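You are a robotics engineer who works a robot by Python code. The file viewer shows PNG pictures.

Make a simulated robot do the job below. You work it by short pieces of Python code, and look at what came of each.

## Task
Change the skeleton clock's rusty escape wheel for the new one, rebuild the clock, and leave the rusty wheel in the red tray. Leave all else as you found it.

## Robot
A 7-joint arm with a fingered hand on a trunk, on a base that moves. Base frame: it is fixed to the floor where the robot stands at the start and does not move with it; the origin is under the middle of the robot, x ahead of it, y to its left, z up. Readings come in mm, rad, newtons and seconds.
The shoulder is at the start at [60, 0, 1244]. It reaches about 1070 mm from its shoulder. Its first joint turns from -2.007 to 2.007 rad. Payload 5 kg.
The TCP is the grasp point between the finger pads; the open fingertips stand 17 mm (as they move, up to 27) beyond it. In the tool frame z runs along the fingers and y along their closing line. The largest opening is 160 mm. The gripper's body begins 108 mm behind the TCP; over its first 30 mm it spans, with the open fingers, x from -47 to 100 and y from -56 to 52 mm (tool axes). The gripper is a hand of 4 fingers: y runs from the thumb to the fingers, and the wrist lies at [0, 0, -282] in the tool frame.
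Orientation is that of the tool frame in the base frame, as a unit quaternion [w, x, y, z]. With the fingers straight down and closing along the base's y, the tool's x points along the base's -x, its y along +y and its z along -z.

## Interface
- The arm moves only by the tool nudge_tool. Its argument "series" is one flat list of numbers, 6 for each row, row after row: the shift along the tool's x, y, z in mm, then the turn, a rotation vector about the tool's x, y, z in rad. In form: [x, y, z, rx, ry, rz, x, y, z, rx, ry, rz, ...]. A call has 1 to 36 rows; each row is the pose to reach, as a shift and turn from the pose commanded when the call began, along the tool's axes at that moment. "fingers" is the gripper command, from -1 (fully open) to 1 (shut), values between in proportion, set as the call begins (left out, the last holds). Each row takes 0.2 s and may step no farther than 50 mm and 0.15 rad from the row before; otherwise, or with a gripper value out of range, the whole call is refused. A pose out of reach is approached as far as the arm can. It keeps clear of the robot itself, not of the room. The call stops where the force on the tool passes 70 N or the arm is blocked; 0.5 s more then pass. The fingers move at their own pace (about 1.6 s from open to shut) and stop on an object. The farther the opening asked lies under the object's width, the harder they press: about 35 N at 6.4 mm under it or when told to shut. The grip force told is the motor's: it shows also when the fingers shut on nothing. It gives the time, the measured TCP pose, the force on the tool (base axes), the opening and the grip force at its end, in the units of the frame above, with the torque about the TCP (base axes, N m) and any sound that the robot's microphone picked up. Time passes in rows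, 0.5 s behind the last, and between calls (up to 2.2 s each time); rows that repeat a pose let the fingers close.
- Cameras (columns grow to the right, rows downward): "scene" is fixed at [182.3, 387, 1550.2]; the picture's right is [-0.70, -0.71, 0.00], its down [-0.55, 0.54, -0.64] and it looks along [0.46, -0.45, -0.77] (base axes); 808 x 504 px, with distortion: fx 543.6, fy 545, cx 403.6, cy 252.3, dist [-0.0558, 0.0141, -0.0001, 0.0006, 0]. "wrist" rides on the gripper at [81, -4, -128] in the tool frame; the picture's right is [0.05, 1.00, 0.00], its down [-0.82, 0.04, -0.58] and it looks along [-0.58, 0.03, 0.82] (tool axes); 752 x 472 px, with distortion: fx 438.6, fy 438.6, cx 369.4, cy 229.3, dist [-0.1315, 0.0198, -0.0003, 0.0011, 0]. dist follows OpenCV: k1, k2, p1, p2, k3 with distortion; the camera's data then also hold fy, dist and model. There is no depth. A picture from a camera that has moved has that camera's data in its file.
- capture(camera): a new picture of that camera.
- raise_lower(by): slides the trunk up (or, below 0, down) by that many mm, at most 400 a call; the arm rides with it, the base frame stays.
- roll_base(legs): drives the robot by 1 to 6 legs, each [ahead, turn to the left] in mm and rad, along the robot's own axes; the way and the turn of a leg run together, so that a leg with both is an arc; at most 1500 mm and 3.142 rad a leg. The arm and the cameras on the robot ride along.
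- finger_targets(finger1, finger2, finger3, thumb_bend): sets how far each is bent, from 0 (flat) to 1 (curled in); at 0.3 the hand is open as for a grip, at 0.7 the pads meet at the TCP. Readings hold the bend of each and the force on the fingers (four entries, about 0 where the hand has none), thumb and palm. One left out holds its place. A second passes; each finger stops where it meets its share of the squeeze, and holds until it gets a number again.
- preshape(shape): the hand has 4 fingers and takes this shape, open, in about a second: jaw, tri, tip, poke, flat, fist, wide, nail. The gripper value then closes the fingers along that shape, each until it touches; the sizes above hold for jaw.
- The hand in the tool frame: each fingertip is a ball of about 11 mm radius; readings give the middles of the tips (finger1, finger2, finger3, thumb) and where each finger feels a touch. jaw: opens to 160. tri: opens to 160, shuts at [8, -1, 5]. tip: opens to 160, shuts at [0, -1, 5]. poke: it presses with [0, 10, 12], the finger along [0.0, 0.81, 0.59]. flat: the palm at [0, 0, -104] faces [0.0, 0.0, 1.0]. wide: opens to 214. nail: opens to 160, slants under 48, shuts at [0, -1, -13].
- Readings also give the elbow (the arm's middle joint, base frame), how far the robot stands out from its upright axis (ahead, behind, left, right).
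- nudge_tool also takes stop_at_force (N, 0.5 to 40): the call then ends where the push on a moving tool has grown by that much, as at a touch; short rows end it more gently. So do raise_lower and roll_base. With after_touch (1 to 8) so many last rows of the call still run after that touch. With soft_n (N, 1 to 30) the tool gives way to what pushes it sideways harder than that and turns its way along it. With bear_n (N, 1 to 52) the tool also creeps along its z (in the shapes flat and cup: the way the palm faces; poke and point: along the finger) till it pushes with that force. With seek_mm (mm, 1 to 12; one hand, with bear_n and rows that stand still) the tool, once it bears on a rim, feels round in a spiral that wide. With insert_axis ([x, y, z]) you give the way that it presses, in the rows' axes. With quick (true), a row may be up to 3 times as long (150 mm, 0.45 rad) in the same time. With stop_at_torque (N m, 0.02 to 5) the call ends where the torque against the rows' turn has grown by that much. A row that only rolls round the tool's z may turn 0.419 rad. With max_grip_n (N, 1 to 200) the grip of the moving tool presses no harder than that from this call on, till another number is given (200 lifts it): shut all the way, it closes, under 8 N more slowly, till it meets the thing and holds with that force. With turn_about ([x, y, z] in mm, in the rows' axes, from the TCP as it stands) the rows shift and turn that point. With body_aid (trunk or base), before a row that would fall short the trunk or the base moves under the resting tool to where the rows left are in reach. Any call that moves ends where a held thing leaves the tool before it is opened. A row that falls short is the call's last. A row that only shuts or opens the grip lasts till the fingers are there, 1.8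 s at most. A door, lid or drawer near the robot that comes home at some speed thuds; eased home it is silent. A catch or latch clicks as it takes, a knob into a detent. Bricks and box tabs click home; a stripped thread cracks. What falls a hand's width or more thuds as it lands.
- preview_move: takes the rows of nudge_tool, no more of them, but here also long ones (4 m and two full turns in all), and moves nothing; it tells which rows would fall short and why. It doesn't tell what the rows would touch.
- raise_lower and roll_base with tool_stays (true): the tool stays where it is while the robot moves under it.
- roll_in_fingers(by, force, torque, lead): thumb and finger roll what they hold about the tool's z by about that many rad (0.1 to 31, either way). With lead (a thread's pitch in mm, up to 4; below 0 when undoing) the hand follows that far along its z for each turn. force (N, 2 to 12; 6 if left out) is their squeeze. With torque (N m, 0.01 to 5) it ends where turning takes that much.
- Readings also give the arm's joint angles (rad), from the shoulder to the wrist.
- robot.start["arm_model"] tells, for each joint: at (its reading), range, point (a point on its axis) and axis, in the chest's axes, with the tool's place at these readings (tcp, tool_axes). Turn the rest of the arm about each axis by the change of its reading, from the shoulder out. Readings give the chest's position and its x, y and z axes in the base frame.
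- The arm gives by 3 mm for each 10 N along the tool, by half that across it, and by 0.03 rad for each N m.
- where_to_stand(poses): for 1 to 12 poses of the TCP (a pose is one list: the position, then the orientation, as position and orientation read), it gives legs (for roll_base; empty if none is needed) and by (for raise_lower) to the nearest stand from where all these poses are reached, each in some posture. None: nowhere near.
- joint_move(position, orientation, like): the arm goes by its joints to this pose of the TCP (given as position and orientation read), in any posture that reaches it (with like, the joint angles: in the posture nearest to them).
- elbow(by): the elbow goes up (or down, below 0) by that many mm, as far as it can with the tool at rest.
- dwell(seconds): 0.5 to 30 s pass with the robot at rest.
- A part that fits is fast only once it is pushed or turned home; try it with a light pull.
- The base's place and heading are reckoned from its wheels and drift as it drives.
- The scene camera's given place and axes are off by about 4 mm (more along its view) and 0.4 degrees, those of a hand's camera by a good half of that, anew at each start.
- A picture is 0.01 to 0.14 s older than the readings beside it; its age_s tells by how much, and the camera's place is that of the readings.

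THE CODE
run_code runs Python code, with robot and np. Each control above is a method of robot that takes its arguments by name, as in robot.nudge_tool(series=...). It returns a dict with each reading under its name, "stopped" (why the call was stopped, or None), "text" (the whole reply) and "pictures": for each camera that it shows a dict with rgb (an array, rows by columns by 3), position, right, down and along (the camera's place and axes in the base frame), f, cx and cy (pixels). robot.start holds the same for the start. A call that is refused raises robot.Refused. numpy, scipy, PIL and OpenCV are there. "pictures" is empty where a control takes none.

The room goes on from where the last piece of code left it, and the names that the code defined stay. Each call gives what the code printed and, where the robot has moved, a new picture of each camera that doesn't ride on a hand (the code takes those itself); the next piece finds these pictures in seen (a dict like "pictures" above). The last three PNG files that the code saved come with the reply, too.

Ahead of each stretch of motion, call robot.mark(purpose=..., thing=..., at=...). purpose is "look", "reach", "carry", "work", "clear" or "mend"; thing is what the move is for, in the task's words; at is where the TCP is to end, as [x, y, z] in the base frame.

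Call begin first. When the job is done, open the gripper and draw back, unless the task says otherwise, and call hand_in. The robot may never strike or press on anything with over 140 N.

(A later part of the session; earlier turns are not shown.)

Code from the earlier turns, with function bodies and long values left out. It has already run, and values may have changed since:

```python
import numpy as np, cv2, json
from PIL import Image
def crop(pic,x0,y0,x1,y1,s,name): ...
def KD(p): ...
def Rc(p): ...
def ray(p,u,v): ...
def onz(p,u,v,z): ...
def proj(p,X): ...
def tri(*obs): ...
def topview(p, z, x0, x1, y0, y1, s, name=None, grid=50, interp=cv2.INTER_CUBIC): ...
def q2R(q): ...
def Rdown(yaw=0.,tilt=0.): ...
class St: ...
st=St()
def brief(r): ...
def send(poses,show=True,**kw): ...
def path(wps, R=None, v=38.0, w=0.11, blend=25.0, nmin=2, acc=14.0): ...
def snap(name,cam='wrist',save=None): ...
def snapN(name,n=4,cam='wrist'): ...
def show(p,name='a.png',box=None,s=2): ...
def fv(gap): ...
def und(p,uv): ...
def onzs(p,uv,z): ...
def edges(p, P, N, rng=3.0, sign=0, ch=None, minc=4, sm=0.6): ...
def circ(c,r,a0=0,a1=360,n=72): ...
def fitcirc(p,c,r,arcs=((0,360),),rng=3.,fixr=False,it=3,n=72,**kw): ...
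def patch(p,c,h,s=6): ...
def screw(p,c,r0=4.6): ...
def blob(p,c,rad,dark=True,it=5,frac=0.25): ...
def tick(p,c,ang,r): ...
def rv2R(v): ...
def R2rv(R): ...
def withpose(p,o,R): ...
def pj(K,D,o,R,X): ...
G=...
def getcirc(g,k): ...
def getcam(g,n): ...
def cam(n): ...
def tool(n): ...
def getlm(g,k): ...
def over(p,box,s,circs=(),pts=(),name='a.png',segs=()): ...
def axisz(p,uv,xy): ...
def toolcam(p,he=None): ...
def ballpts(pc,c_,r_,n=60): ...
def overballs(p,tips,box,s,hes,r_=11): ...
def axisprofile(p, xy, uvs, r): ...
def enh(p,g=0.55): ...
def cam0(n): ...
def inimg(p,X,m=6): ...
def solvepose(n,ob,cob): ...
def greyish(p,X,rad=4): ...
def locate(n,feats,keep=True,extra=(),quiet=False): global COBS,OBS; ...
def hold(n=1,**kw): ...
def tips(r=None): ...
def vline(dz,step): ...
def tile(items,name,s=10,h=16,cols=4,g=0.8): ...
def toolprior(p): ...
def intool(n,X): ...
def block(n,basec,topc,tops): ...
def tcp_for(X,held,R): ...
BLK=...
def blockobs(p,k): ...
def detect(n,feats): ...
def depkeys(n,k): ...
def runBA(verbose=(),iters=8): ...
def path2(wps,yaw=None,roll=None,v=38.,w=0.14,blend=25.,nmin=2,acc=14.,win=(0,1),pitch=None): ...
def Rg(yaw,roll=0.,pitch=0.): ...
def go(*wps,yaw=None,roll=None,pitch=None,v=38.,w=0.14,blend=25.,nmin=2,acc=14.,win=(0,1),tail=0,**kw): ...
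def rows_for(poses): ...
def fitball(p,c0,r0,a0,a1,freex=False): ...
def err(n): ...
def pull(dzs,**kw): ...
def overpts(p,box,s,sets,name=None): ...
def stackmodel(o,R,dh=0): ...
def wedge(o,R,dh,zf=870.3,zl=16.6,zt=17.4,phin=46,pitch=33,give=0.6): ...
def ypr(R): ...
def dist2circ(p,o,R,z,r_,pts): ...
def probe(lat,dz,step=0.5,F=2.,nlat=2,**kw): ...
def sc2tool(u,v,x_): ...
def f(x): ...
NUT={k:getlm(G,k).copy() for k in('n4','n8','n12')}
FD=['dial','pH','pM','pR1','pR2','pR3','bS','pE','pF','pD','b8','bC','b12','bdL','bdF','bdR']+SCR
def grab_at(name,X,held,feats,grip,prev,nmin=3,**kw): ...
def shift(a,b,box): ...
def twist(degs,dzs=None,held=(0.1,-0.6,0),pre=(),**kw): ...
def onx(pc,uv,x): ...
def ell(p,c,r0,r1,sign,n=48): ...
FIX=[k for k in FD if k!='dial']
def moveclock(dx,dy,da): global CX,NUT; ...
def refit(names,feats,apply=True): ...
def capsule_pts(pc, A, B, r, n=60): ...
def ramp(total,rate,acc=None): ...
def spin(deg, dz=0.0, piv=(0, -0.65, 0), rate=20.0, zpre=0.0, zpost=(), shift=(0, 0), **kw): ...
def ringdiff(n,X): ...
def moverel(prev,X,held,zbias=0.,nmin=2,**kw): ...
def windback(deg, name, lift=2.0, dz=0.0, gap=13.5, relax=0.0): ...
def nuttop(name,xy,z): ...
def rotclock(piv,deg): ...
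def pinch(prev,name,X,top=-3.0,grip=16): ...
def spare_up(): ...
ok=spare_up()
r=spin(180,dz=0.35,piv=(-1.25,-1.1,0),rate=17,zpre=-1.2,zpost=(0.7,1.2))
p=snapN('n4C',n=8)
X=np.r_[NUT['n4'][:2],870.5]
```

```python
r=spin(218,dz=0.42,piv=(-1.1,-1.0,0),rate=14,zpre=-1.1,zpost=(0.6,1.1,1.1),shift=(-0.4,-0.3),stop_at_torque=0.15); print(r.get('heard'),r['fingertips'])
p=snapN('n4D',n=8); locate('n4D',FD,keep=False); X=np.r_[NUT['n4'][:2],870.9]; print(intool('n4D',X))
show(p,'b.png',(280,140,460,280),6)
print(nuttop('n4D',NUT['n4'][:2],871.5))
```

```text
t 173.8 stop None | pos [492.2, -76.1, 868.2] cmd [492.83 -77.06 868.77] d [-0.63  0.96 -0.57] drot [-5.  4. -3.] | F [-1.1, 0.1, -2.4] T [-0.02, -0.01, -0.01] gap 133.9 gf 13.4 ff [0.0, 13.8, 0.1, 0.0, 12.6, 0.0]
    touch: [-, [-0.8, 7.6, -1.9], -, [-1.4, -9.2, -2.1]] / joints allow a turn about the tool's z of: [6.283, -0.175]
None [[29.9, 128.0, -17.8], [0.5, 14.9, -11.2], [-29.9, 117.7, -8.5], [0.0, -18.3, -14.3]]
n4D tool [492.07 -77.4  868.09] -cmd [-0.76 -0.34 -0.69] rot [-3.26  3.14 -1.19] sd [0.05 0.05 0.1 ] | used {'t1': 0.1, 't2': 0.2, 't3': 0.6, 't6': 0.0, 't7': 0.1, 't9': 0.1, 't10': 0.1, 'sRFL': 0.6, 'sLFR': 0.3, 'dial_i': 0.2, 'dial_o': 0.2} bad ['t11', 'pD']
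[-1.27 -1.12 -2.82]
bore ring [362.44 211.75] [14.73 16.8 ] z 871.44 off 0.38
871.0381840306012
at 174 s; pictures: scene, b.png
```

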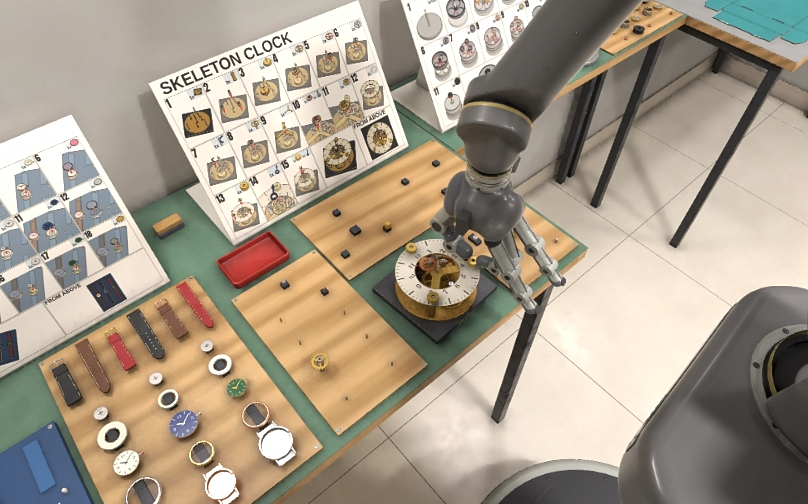

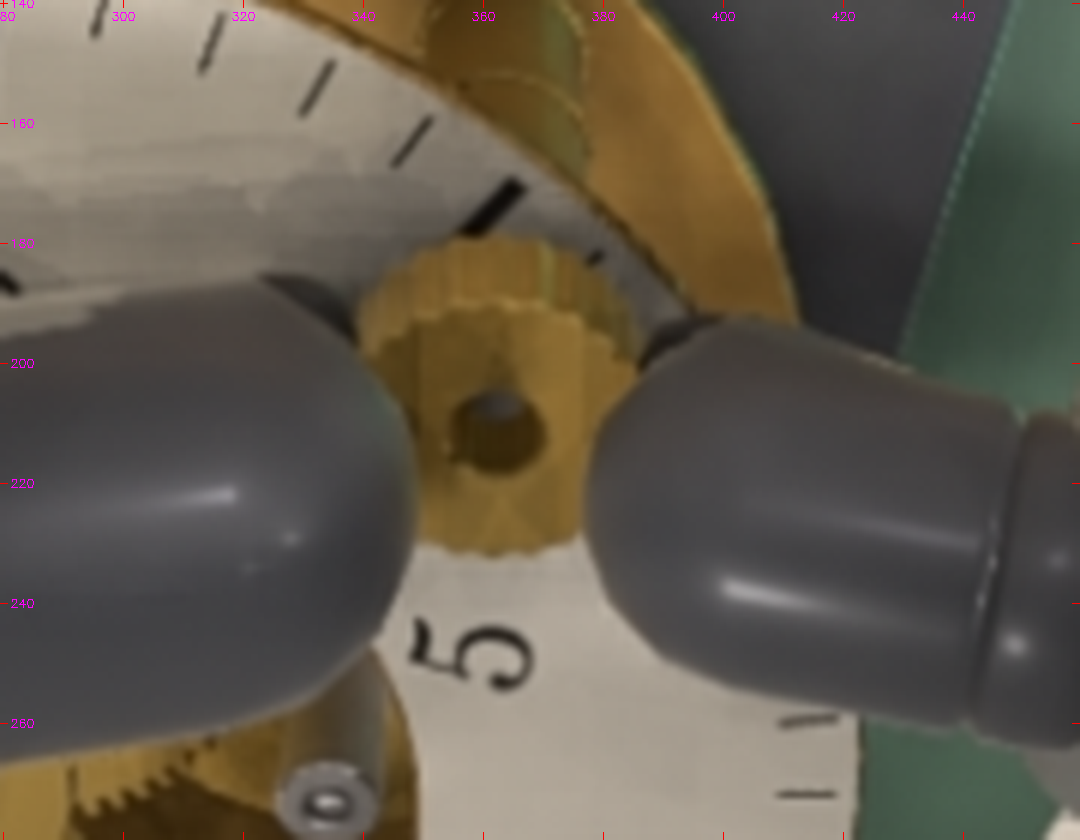

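```python
def windback(deg,name,lift=2.0,dz=0.,gap=13.5,relax=0.,piv=(0,-0.65,0),shift=(0,0)):
    A=ramp(deg,23.,9.); rows=[0,0,0,0,0,0]; n=len(A); sh=st.R.T@np.r_[shift,0.]
    for k,a in enumerate(A):
        z=relax+lift*min(1,(k+1)/3)-(lift-dz)*np.clip((k-(n-5))/4,0,1); f=min(1,(k+1)/3); rows+=[sh[0]*f,sh[1]*f,-z,0,0,-np.radians(a)]
    r=robot.nudge_tool(series=[float(x) for x in rows],turn_about=list(map(float,piv)),fingers=fv(gap)); st.last=r
    C=st.p+st.R@np.array(piv,float); st.yaw+=deg; st.R=Rg(st.yaw,st.roll,st.pitch); st.p=C-st.R@np.array(piv,float)+np.r_[shift,relax+dz]
    st.log.append((st.p.copy(),st.R.copy(),{k:v for k,v in r.items() if k!='pictures'})); brief(r)
    snapN(name,n=6); locate(name,FD,keep=False,quiet=True); print(name,'err',err(name)); return r
t,Rt=tool('n4D'); sh=(NUT['n4'][:2]-(t+Rt@[0,-0.65,0])[:2]); print(sh)
r=windback(-398,'n4E',lift=3,dz=1.0,relax=-1.0,shift=sh)
zt=nuttop('n4E',NUT['n4'][:2],871.5); X=np.r_[NUT['n4'][:2],0.5*(zt+871.1)]; print(X,intool('n4E',X))
r=pinch('n4E','n4F',X,grip=24)
if r['grasp_force']>10:
    r=robot.finger_targets(finger1=0.0,finger3=0.0); st.last=r; print(r['fingertips'],r['finger forces'],r['force'])
show(st.pics['n4F'],'b.png',(280,140,460,280),6)
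```

```text
[0.25 1.34]
t 178.9 stop None | pos [493.9, -74.6, 867.9] cmd [493.15 -75.3  868.77] d [ 0.75  0.7  -0.87] drot [-1.  2. -9.] | F [0.1, -0.6, -0.2] T [0.01, 0.0, -0.04] gap 13.3 gf 0.1 ff [0.0, 0.0, 0.0, 0.0, 0.0, 0.0]
    joints allow a turn about the tool's z of: [0.873, -6.283]
n4E err [ 0.38 -0.8   0.3 ]
bore ring [366.75 207.22] [14.69 18.01] z 871.56 off 0.13
[492.96 -75.95 871.13] [ 0.14  0.57 -2.06]
d [-1.1   0.43 -1.14]
t 180.1 stop None | pos [492.7, -74.6, 868.6] cmd [492.05 -74.87 867.63] d [0.65 0.27 0.97] drot [ 0.  0. -3.] | F [1.7, -1.6, 3.1] T [-0.05, -0.02, 0.01] gap 6.8 gf 24.1 ff [0.1, 19.9, 0.0, 0.0, 21.3, 0.0]
    mean force: [0.74, -0.73, 2.86] / touch: [-, [4.2, 7.9, -0.9], -, [-0.6, -10.1, -2.1]] / joints allow a turn about the tool's z of: [0.873, -6.283]
[[30.2, 110.9, -2.4], [-0.5, 15.3, -10.3], [-30.3, 111.1, -4.7], [-0.8, -18.2, -14.0]]
in tool [ 0.63 -1.   -2.28]
[[29.9, 124.5, -15.4], [-0.5, 15.3, -10.3], [-29.5, 123.4, -13.8], [-0.8, -18.2, -14.0]] [0.1, 20.0, 0.0, 0.0, 21.1, 0.1] [0.4, -1.7, 2.8]
at 181 s; pictures: scene, b.png
```

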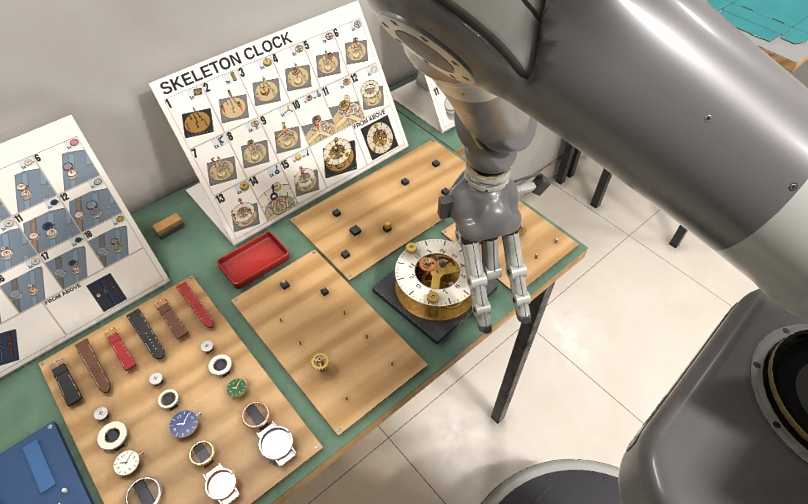

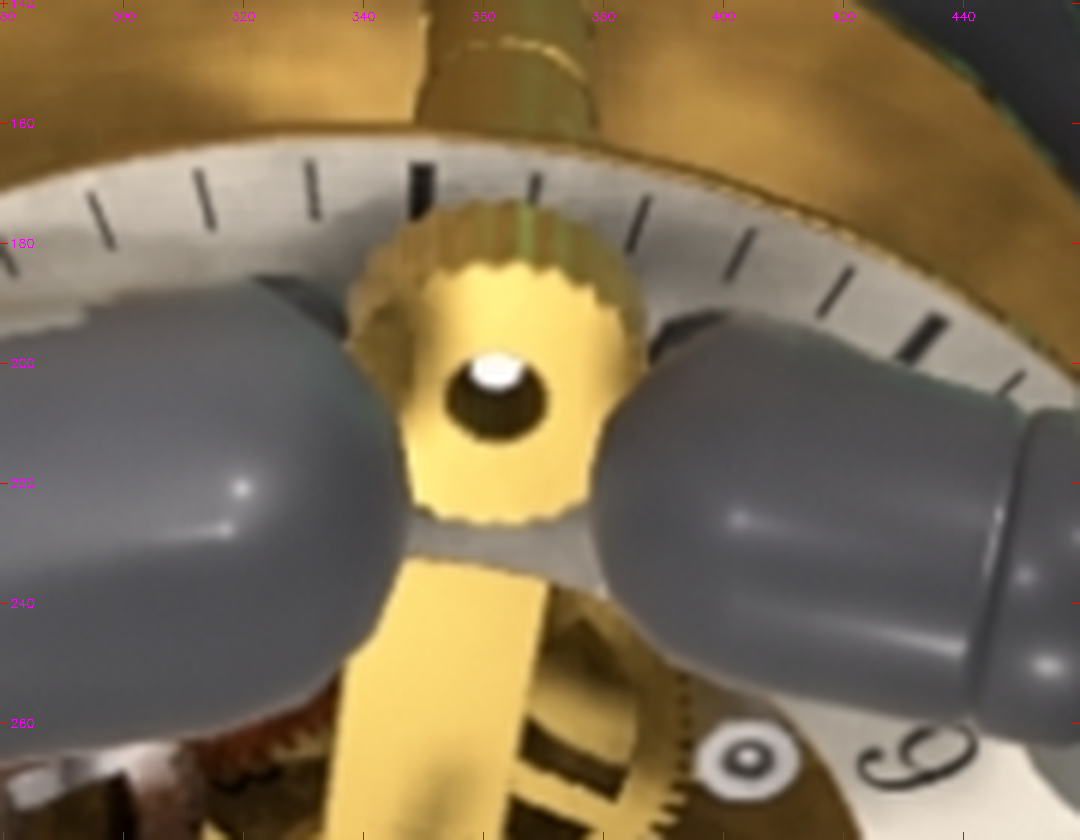

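```python
r=spin(398,dz=0.77,piv=(0.55,-0.9,0),rate=18,zpre=1.4,zpost=(0.6,1.1)); print(r.get('heard'),r['fingertips'])
p=snapN('n4G',n=8); locate('n4G',FD,keep=False); X=np.r_[NUT['n4'][:2],871.9]; print(intool('n4G',X))
show(p,'b.png',(280,140,460,280),6)
print(nuttop('n4G',NUT['n4'][:2],872.3))
```

```text
t 186.3 stop None | pos [492.0, -74.9, 871.0] cmd [491.6  -75.39 870.9 ] d [0.4  0.49 0.1 ] drot [-2.  4. -0.] | F [1.0, -1.7, -0.8] T [-0.01, -0.01, -0.01] gap 130.8 gf 18.9 ff [0.0, 19.2, 0.1, 0.0, 19.6, 0.1]
    touch: [-, [2.5, 6.8, -1.9], -, [1.4, -9.0, -1.9]] / joints allow a turn about the tool's z of: [6.283, -0.175]
None [[29.9, 124.5, -15.4], [-0.3, 14.6, -10.9], [-29.7, 121.7, -11.5], [0.3, -18.4, -13.2]]
n4G tool [491.62 -75.47 871.34] -cmd [ 0.01 -0.08  0.43] rot [ 0.76  6.35 -1.64] sd [0.06 0.05 0.1 ] | used {'t1': 0.1, 't2': 0.2, 't3': 0.8, 't6': 0.1, 't7': 0.1, 't9': 0.1, 't10': 0.1, 'sRFL': 0.6, 'sLFR': 0.5, 'dial_i': 0.4, 'dial_o': 0.2} bad ['t11', 'pD']
[ 0.7  -1.24 -0.57]
bore ring [362.19 206.23] [14.09 16.51] z 874.18 off 0.31
873.7815418646766
at 186 s; pictures: scene, b.png
```

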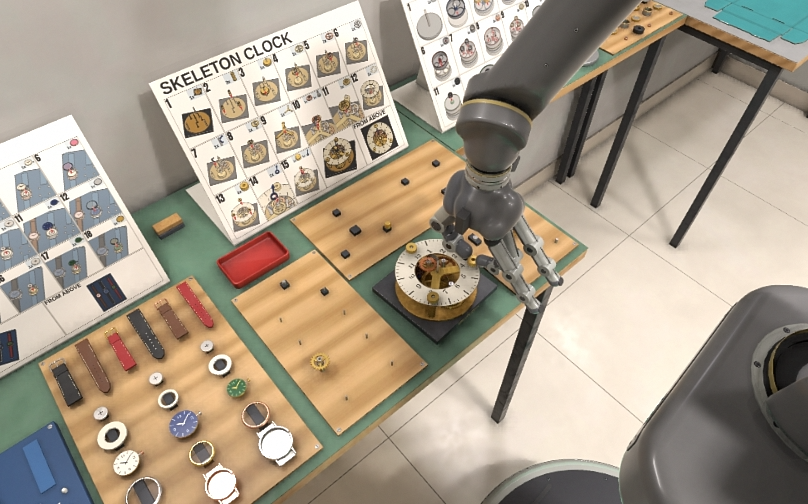

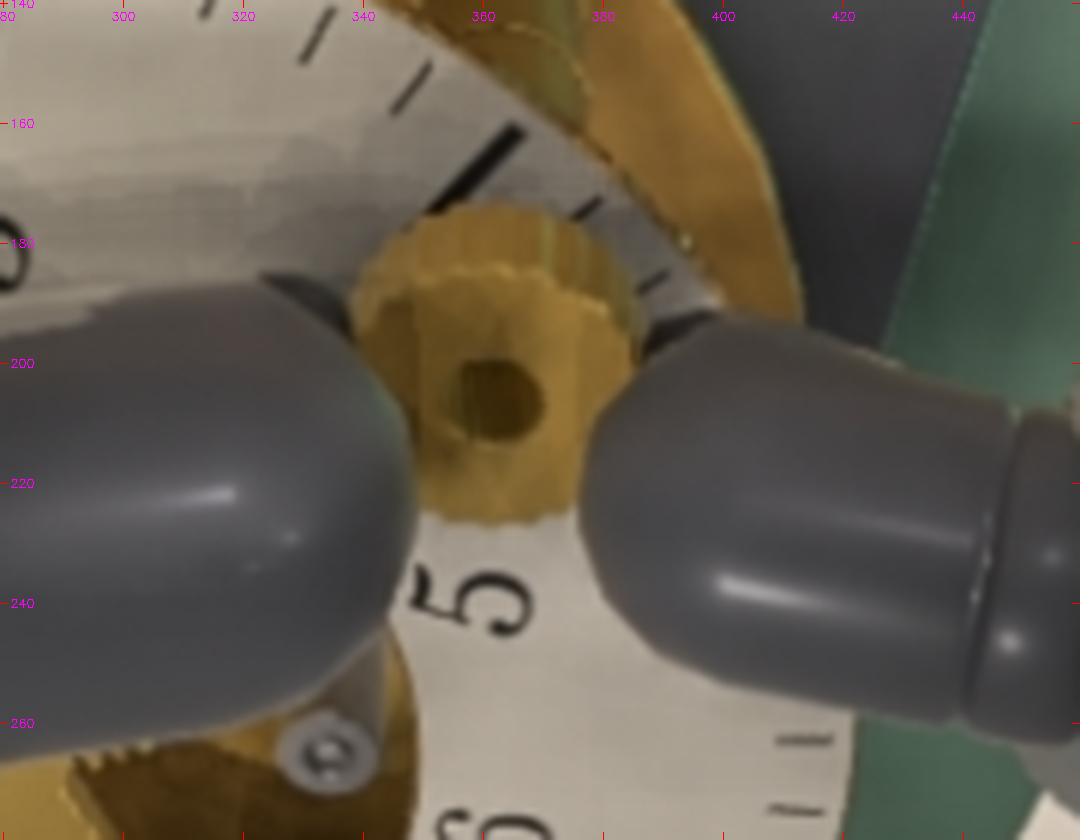

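```python
robot.mark(purpose='carry',thing="the dial's nut at 4 o'clock",at=[671.8,-209.7,821])
r=pull([0.5,1.0,1.5],max_grip_n=9); print(r['fingertips'],r['shape'])
p=snapN('n4H',n=4); show(p,'b.png',(280,140,460,280),6)
print({k:getlm(G,k) for k in ('bdF','bdL','bdR')})
```

```text
t 187.2 stop None | pos [490.0, -74.6, 873.5] cmd [491.6  -75.39 872.4 ] d [-1.6   0.79  1.1 ] drot [-5.  4. -3.] | F [0.5, -0.5, -1.2] T [-0.02, -0.01, 0.03] gap 131.1 gf 8.9 ff [0.0, 9.1, 0.1, 0.0, 9.2, 0.0]
    touch: [-, [1.5, 7.4, -0.9], -, [0.6, -8.9, -1.3]] / joints allow a turn about the tool's z of: [6.283, -0.175]
[[29.9, 124.5, -15.4], [-0.3, 14.6, -10.9], [-30.2, 119.2, -9.8], [0.3, -18.4, -13.2]] fingers
{'bdF': array([ 671.39, -209.55,  812.  ]), 'bdL': array([ 745.84, -172.59,  812.31]), 'bdR': array([ 741.25, -255.71,  811.74])}
at 187 s; pictures: scene, b.png
```

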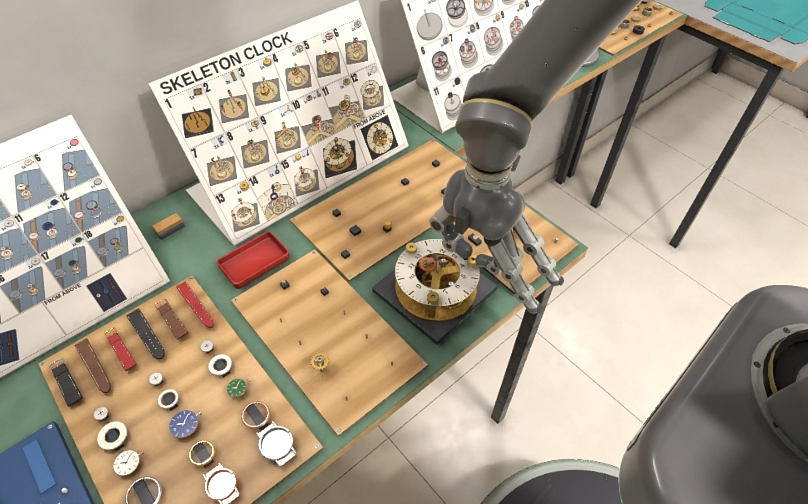

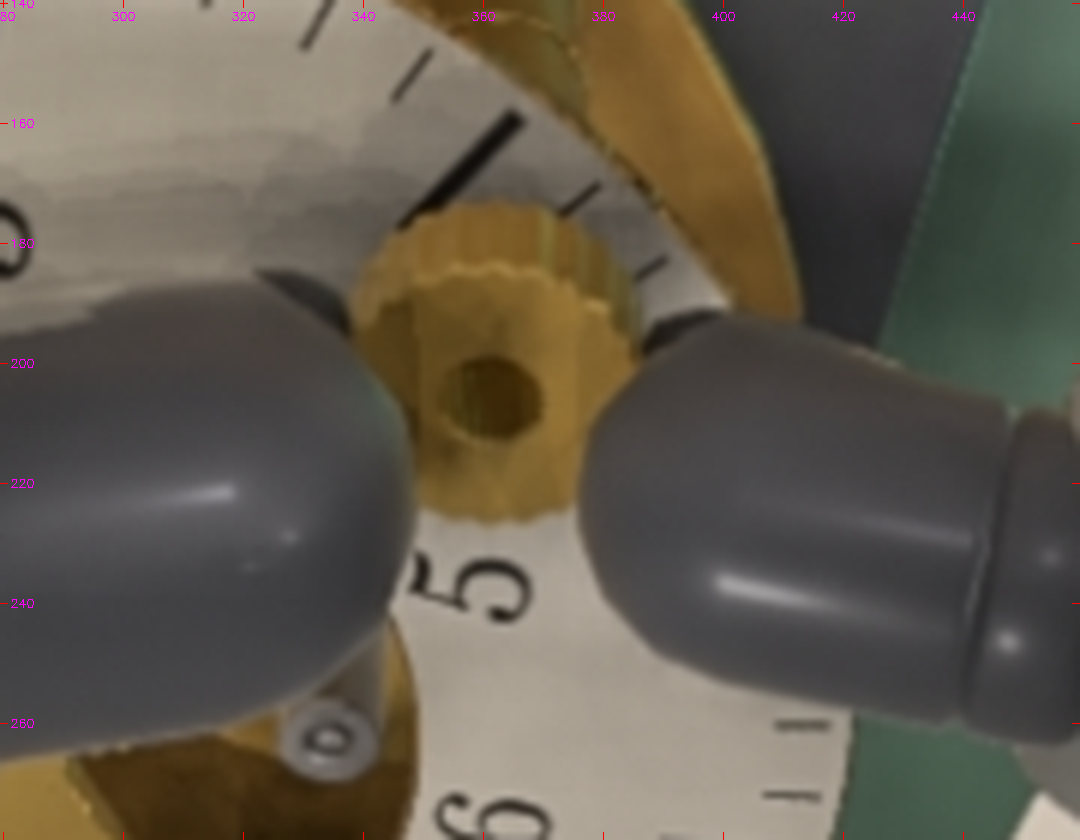

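```python
r=pull([1.5,3.5,6,8]); print(r['fingertips'],r['shape'])
p=snapN('n4I',n=6); locate('n4I',FD,keep=False); show(p,'b.png',(280,120,460,260),6)
print(ell(p,(361.5,206),6,10.5,1))
```

```text
t 188.4 stop None | pos [492.2, -75.6, 880.5] cmd [491.6  -75.39 880.4 ] d [ 0.6  -0.21  0.1 ] drot [-5.  4. -3.] | F [-0.3, 0.5, -0.2] T [0.02, -0.03, -0.03] gap 131.1 gf 8.9 ff [0.0, 9.2, 0.1, 0.0, 9.3, 0.0]
    touch: [-, [2.1, 6.3, -0.8], -, [1.6, -9.2, -0.4]] / joints allow a turn about the tool's z of: [6.283, -0.175]
[[29.9, 124.5, -15.4], [-0.3, 14.6, -10.9], [-30.2, 119.2, -9.8], [0.3, -18.4, -13.2]] fingers
n4I tool [492.14 -75.68 881.1 ] -cmd [ 0.53 -0.29  0.69] rot [-1.83  4.59 -1.17] sd [0.05 0.05 0.1 ] | used {'t1': 0.1, 't2': 0.3, 't3': 0.6, 't6': 0.1, 't7': 0.2, 't9': 0.1, 't10': 0.2, 'sRFL': 0.6, 'sLFR': 0.4, 'b8': 0.1, 'dial_i': 0.3, 'dial_o': 0.2} bad ['pD']
(array([361.59, 205.88]), array([14.15, 17.98]))
at 188 s; pictures: scene, b.png
```

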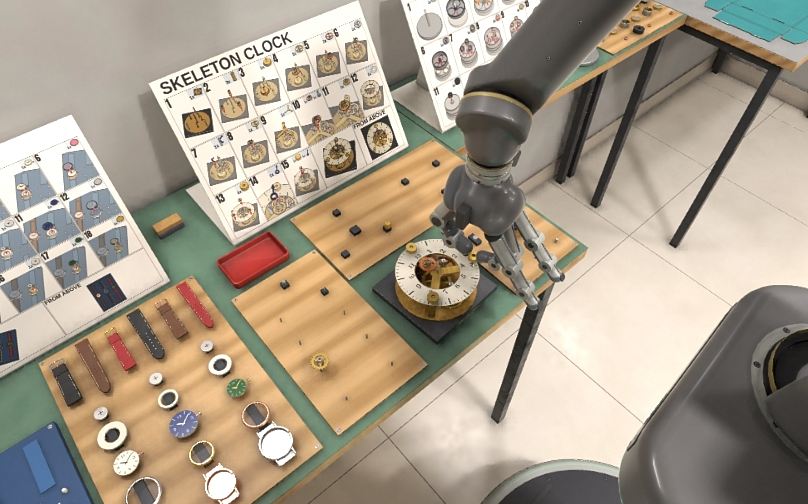

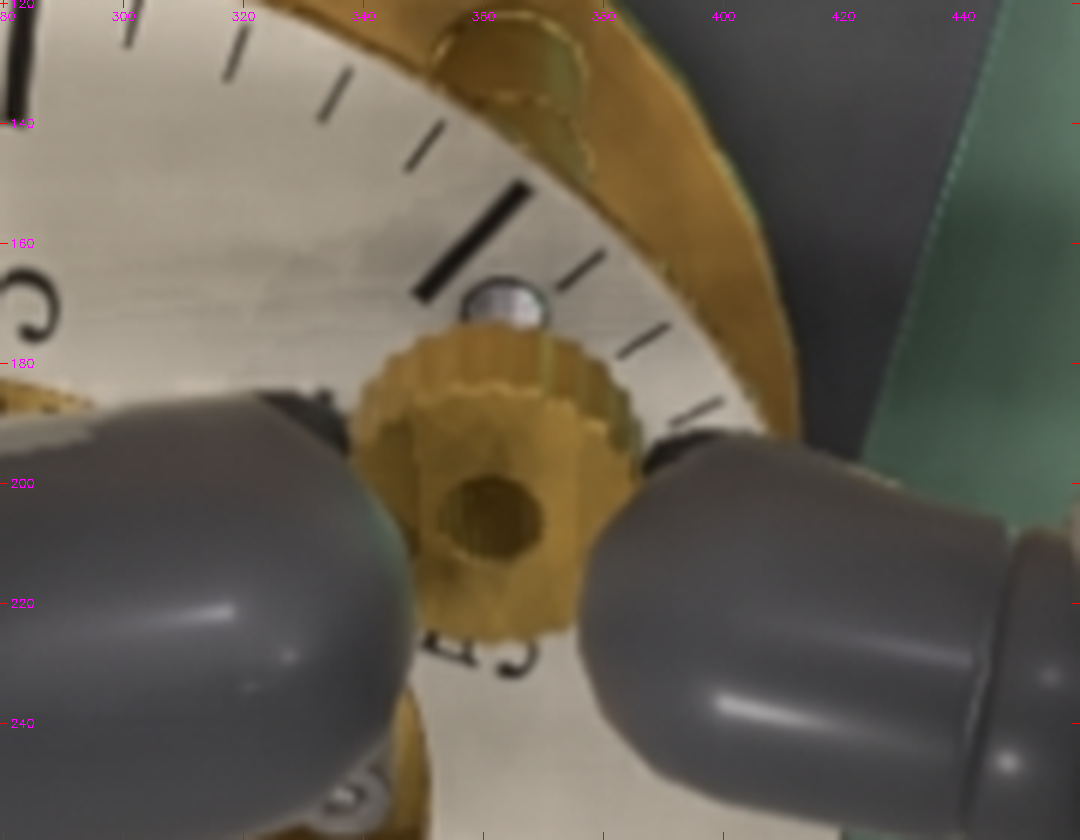

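```python
def onx(pc,uv,x):
    o,d=ray(pc,*uv); return o+d*(x-o[0])/d[0]
pc=toolcam(p); c=onz(pc,361.59,205.88,-2.3); print(c,onx(pc,(361.6,183.6),c[0]+8.7),onx(pc,(361.6,173.2),c[0]+8.7),onx(pc,(361.6,226.8),c[0]-8.7))
held=c.copy()
def fly(wps,yaw,v=38.,rate=22.,nmin=3,blend=25.,acc=14.,win=(0,1),**kw):
    # level tool: path with a pure roll about z, up to 0.4 rad a row
    deg=yaw-st.yaw; n=int(max(nmin,np.ceil(abs(deg)*1.16/rate/(win[1]-win[0]))))
    pp=path(wps,st.R,v,1,blend,n,acc); n=len(pp)
    t=np.linspace(0,1,401); vel=np.clip(np.minimum(t,1-t)/0.13,0,1); s=np.cumsum(vel); s=(s-s[0])/(s[-1]-s[0]); rows=[]
    for k,(q,_) in enumerate(pp):
        f=np.interp(((k+1)/n-win[0])/(win[1]-win[0]),t,s); rows+=list(st.R.T@(np.array(q)-st.p))+[0,0,-np.radians(deg*f)]
    r=robot.nudge_tool(series=[float(x) for x in rows],**kw); st.last=r
    st.p=np.array(pp[-1][0],float); st.yaw=yaw; st.R=Rg(st.yaw,st.roll,st.pitch)
    st.log.append((st.p.copy(),st.R.copy(),{k:v for k,v in r.items() if k!='pictures'})); brief(r); return r
B=getlm(G,'bdR').copy(); B[2]=812.1
tg=tcp_for(B+[0,0,10.4+14],held,Rg(-5))
robot.mark(purpose='carry',thing="the dial's nut at 4 o'clock",at=[float(x) for x in tg-[0,0,14]])
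r=fly([st.p+[0,0,8],st.p+[45,-55,10],tg+[-40,30,25],tg],-5,v=32,acc=9)
p=snapN('pk1',n=6); locate('pk1',FIX,keep=False); print(intool('pk1',B)); show(p,'a.png',None,1.6)
```

```text
[ 0.49 -1.12 -2.3 ] [ 9.19 -1.49 -1.9 ] [ 9.19 -1.58  5.54] [-8.21 -0.75 -2.65]
t 191.4 stop None | pos [740.0, -256.9, 834.4] cmd [ 741.84 -254.64  834.2 ] d [-1.84 -2.26  0.2 ] drot [-2.  4.  3.] | F [0.2, 0.1, 0.4] T [0.01, -0.04, -0.04] gap 131.1 gf 8.9 ff [0.0, 9.0, 0.0, 0.1, 8.9, 0.0]
    touch: [-, [1.4, 7.7, -1.3], -, [0.8, -10.2, -1.9]] / joints allow a turn about the tool's z of: [5.585, -1.047]
pk1 tool [ 739.67 -255.67  834.05] -cmd [-2.17 -1.03 -0.15] rot [-3.08  5.73  3.57] sd [0.32 0.28 0.49] | used {'bdL': 0.1} bad []
[-1.7   0.17 21.94]
at 191 s; pictures: scene, a.png
```

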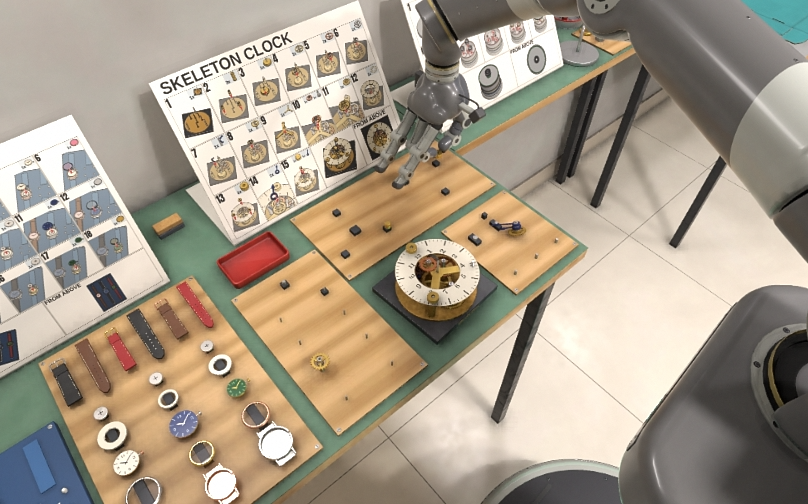

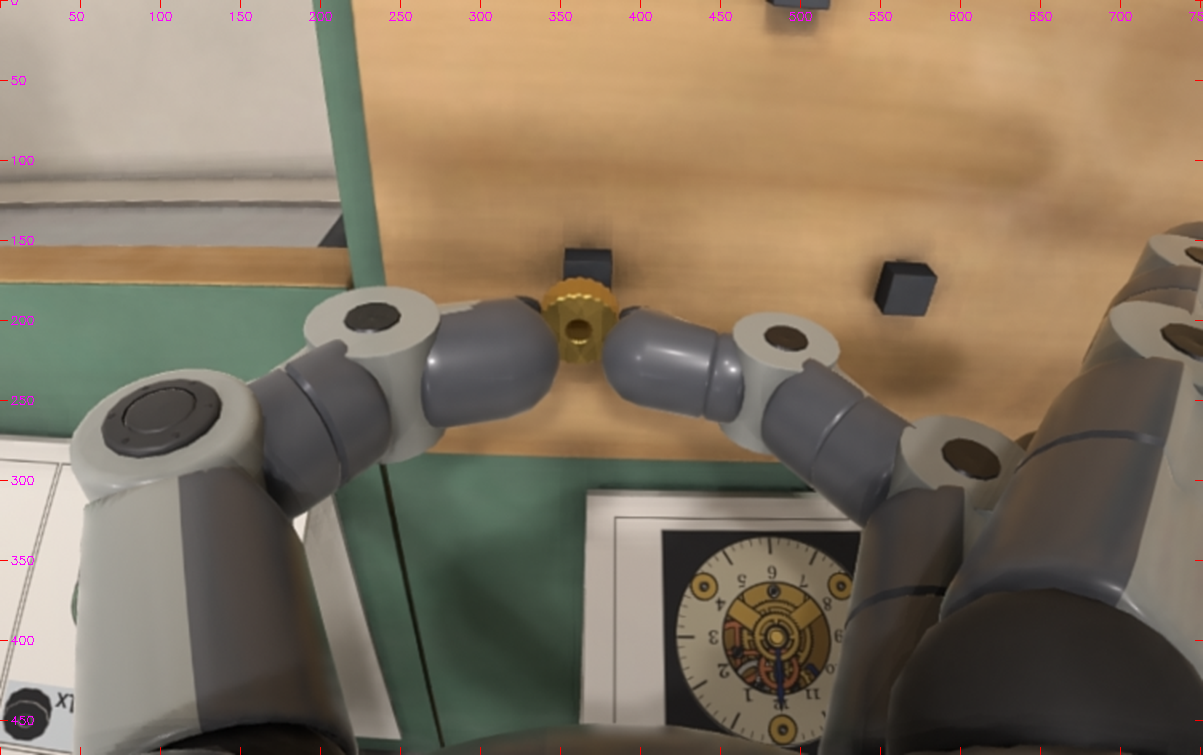

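```python
print(BLK)
def boxpts(c,h,w=6.,yaw=-3.6):
    a=np.radians(yaw); ex=np.array([np.cos(a),np.sin(a),0]); ey=np.array([-np.sin(a),np.cos(a),0])
    return np.array([np.array(c)+sx*w*ex+sy*w*ey-[0,0,z] for z in (0,h) for sx in(-1,1) for sy in(-1,1)])
def marks(p,pc,pts,box,s,name='a.png'):
    I=show(p,None,box,s)
    for u,v in ((np.atleast_2d(proj(pc,pts))+.5-np.array(box[:2]))*s).astype(int): cv2.circle(I,(int(u),int(v)),2,(0,255,0),-1)
    if name: Image.fromarray(I).save(name)
    return I
marks(p,cam('pk1'),np.vstack([boxpts(B,7),boxpts(getlm(G,'bdL'),7)]),(320,140,600,240),5)
```

```text
{'b4': (12, 12, 7), 'b8': (12, 12, 7), 'b12': (12, 12, 7), 'bC': (16, 16, 7), 'bdL': (12, 12, 7), 'bdF': (12, 12, 7), 'bdR': (12, 12, 7), 'bS': (8, 8, 10.7)}
at 191 s; pictures: a.png
```

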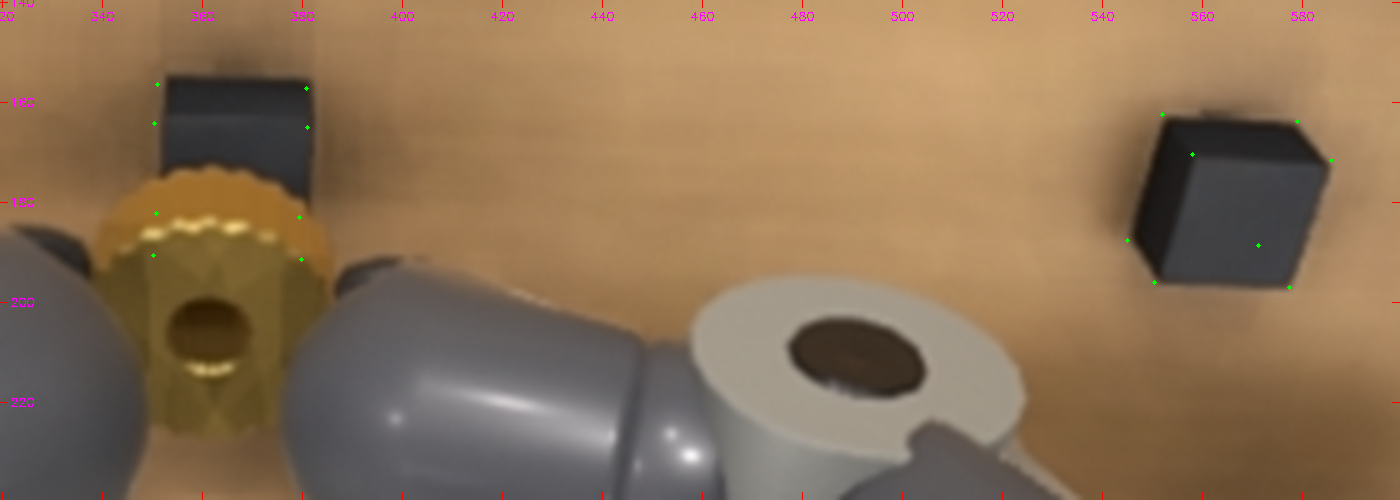

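```python
t,Rt=tool('pk1'); Bt=np.array([-0.9,0.7,21.9]); G['LbdR'][:2]=(t+Rt@Bt)[:2]
d=Rt@np.array([Bt[0]-held[0],Bt[1]-held[1],0]); P0=st.p.copy()
r=send([(P0+d*0.7+[0,0,-4],st.R),(P0+d+[0,0,-9],st.R),(P0+d+[0,0,-12.5],st.R),(P0+d+[0,0,-14.3],st.R)])
p=snapN('pk2',n=6); locate('pk2',FIX,keep=False); print(intool('pk2',getlm(G,'bdR'))); show(p,'b.png',(280,140,460,280),6)
```

```text
t 192.4 stop None | pos [742.9, -254.6, 820.6] cmd [ 743.38 -252.94  819.89] d [-0.48 -1.66  0.71] drot [-4.  4. -5.] | F [-0.7, -0.3, 1.9] T [0.0, -0.01, 0.04] gap 131.0 gf 10.1 ff [0.0, 9.7, 0.0, 0.1, 9.7, 0.0]
    touch: [-, [0.9, 7.0, -1.1], -, [1.1, -9.2, -1.1]] / joints allow a turn about the tool's z of: [5.585, -1.047]
pk2 tool [ 742.77 -253.75  820.36] -cmd [-0.61 -0.81  0.47] rot [-4.64  4.95 -4.79] sd [0.32 0.28 0.48] | used {'bdL': 0.0} bad []
[ 2.1  -1.52  8.63]
at 192 s; pictures: scene, b.png
```

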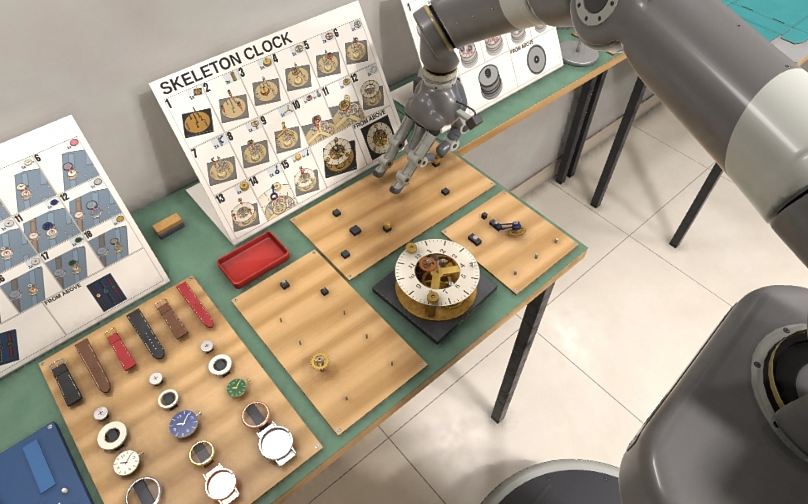

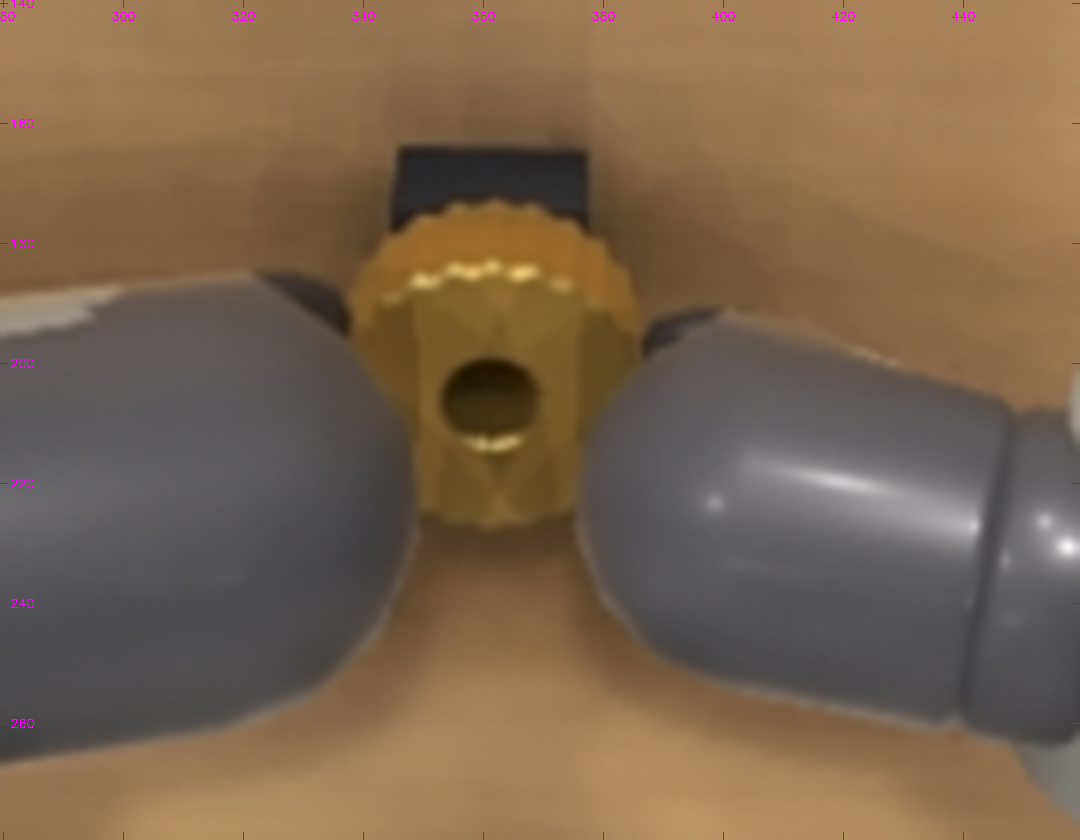

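```python
PARK={}
t,Rt=tool('pk2'); PARK['A']=t+Rt@held; print(PARK)
robot.mark(purpose='clear',thing="the dial's nut at 4 o'clock",at=[float(x) for x in st.p+[0,0,12]])
r=send([(st.p,st.R),(st.p+[0,0,3],st.R),(st.p+[0,0,12],st.R)],fingers=fv(14))
p=snapN('pk3',n=4); show(p,'b.png',(280,120,460,260),6)
X=np.r_[NUT['n12'][:2],868.4]; tg=tcp_for(X+[0,0,3.5],[0,-0.6,0],Rg(-333))-np.array([0.2,0.3,0.3])
robot.mark(purpose='reach',thing="the dial's nut at 12 o'clock",at=[float(x) for x in tg-[0,0,6.5]])
r=fly([st.p+[-15,15,40],tg+[25,-35,22],tg+[0,0,14],tg],-333,win=(0.25,0.95),rate=23)
print(r['joint angles'])
p=snapN('m12a',n=6); locate('m12a',FD,keep=False); print(intool('m12a',X)); show(p,'a.png',None,1.6); print(nuttop('m12a',X[:2],868.8))
```

```text
{'A': array([ 742.19, -254.81,  822.67])}
t 194.0 stop None | pos [743.1, -253.7, 832.0] cmd [ 743.38 -252.94  831.89] d [-0.28 -0.76  0.11] drot [-4.  4. -5.] | F [-0.3, 0.1, 1.1] T [0.0, -0.03, -0.04] gap 14.0 gf 0.1 ff [0.0, 0.0, 0.1, 0.0, 0.0, 0.1]
    joints allow a turn about the tool's z of: [5.585, -1.047]
Traceback (most recent call last):
  File "code121", line 8, in <module>
    r=fly([st.p+[-15,15,40],tg+[25,-35,22],tg+[0,0,14],tg],-333,win=(0.25,0.95),rate=23)
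  File "code118", line 12, in fly
    r=robot.nudge_tool(series=[float(x) for x in rows],**kw); st.last=r
Refused: row 8 steps farther than a row can; nothing moved
at 194 s; pictures: scene, b.png
```

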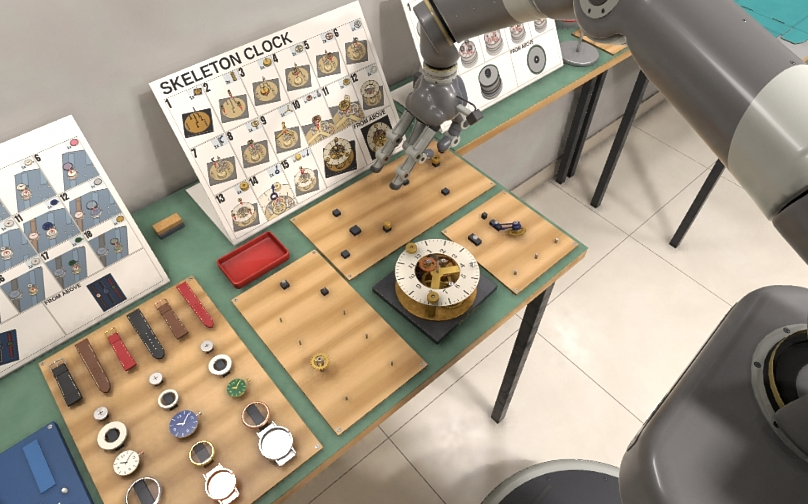

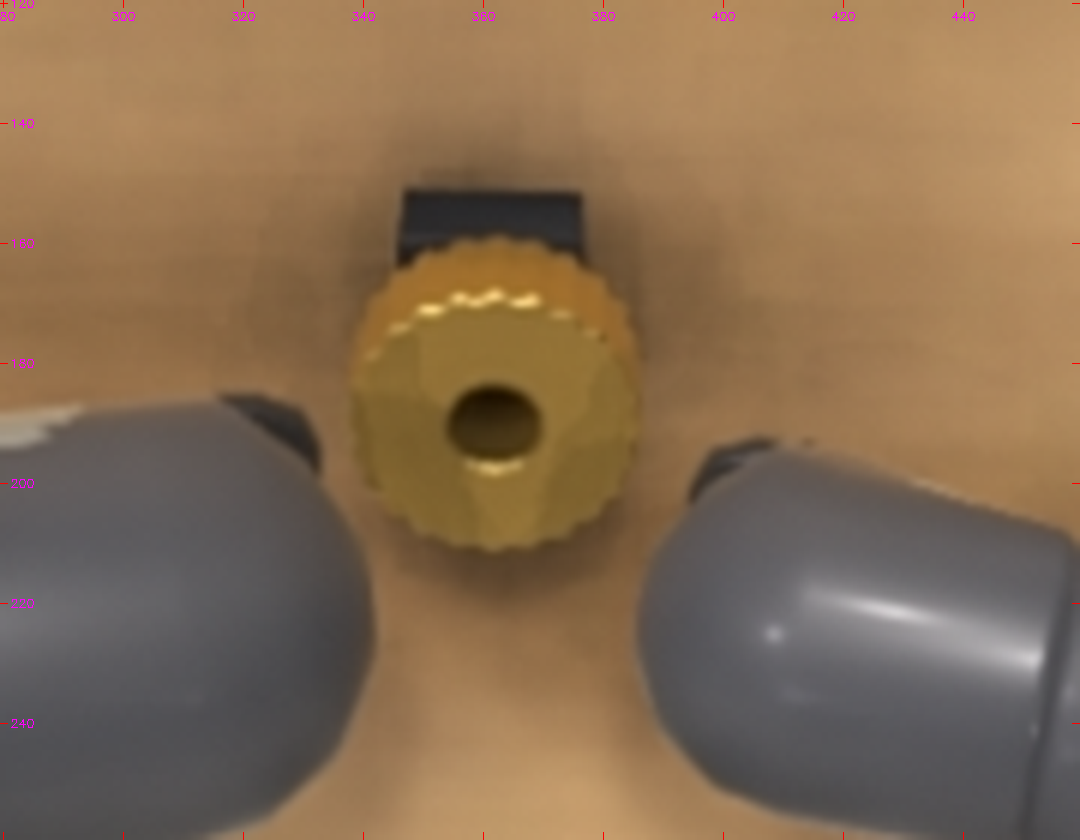

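```python
def fly(wps,yaw,v=38.,rate=8.3,nmin=3,blend=25.,acc=14.,win=(0,1),**kw):
    return go(*wps,yaw=yaw,v=v,w=np.radians(rate),nmin=nmin,blend=blend,acc=acc,win=win,**kw)
def winddown(deg,dz,piv=(0,-0.6,0),**kw):
    return spin(deg,dz=dz,piv=piv,rate=23,**kw)
X=np.r_[NUT['n12'][:2],868.4]; tg=tcp_for(X+[0,0,14],[0,-0.6,0],Rg(-105))-np.array([0.2,0.3,0.3])
r=fly([st.p+[-15,15,40],tg+[25,-35,12],tg],-105,win=(0.12,1))
r=winddown(-228,-10.5)
print(r['joint angles'])
p=snapN('m12a',n=6); locate('m12a',FD,keep=False); print(intool('m12a',X)); show(p,'a.png',None,1.6); print(nuttop('m12a',X[:2],868.8))
```

```text
t 197.6 stop None | pos [584.2, -27.0, 880.9] cmd [583.25 -26.67 882.1 ] d [ 0.95 -0.33 -1.2 ] drot [-7.  2. -5.] | F [0.1, 0.4, 0.4] T [-0.04, 0.01, 0.01] gap 14.0 gf 0.1 ff [0.1, 0.0, 0.1, 0.1, 0.0, 0.0]
    joints allow a turn about the tool's z of: [4.189, -3.665]
t 200.5 stop None | pos [583.1, -24.8, 871.1] cmd [582.4  -25.98 871.6 ] d [ 0.7   1.18 -0.5 ] drot [ -3.  -3. -11.] | F [0.5, 0.0, -0.3] T [0.02, 0.01, 0.04] gap 14.0 gf 0.0 ff [0.0, 0.1, 0.0, 0.0, 0.0, 0.1]
    joints allow a turn about the tool's z of: [0.175, -6.283]
[-0.737, 1.208, -1.038, 1.855, 1.004, 1.148, 2.997]
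m12a tool [583.37 -24.41 871.52] -cmd [ 0.98  1.56 -0.08] rot [ -3.05  -0.76 -10.05] sd [0.04 0.04 0.06] | used {'t1': 0.2, 't2': 0.1, 't9': 0.2, 't10': 0.2, 'pD': 0.5, 'sRBL': 0.5, 'sBBL': 0.1, 'sBFL': 0.2, 'sLBR': 0.1, 'b8': 0.2, 'bC': 0.1, 'b12': 0.0, 'bdL': 0.3, 'dial_i': 0.3, 'dial_o': 0.3} bad ['pE']
[ 1.25 -1.37  3.12]
bore ring [360.13 196.05] [14.15 17.67] z 868.48 off 0.37
868.080477843648
at 200 s; pictures: scene, a.png
```

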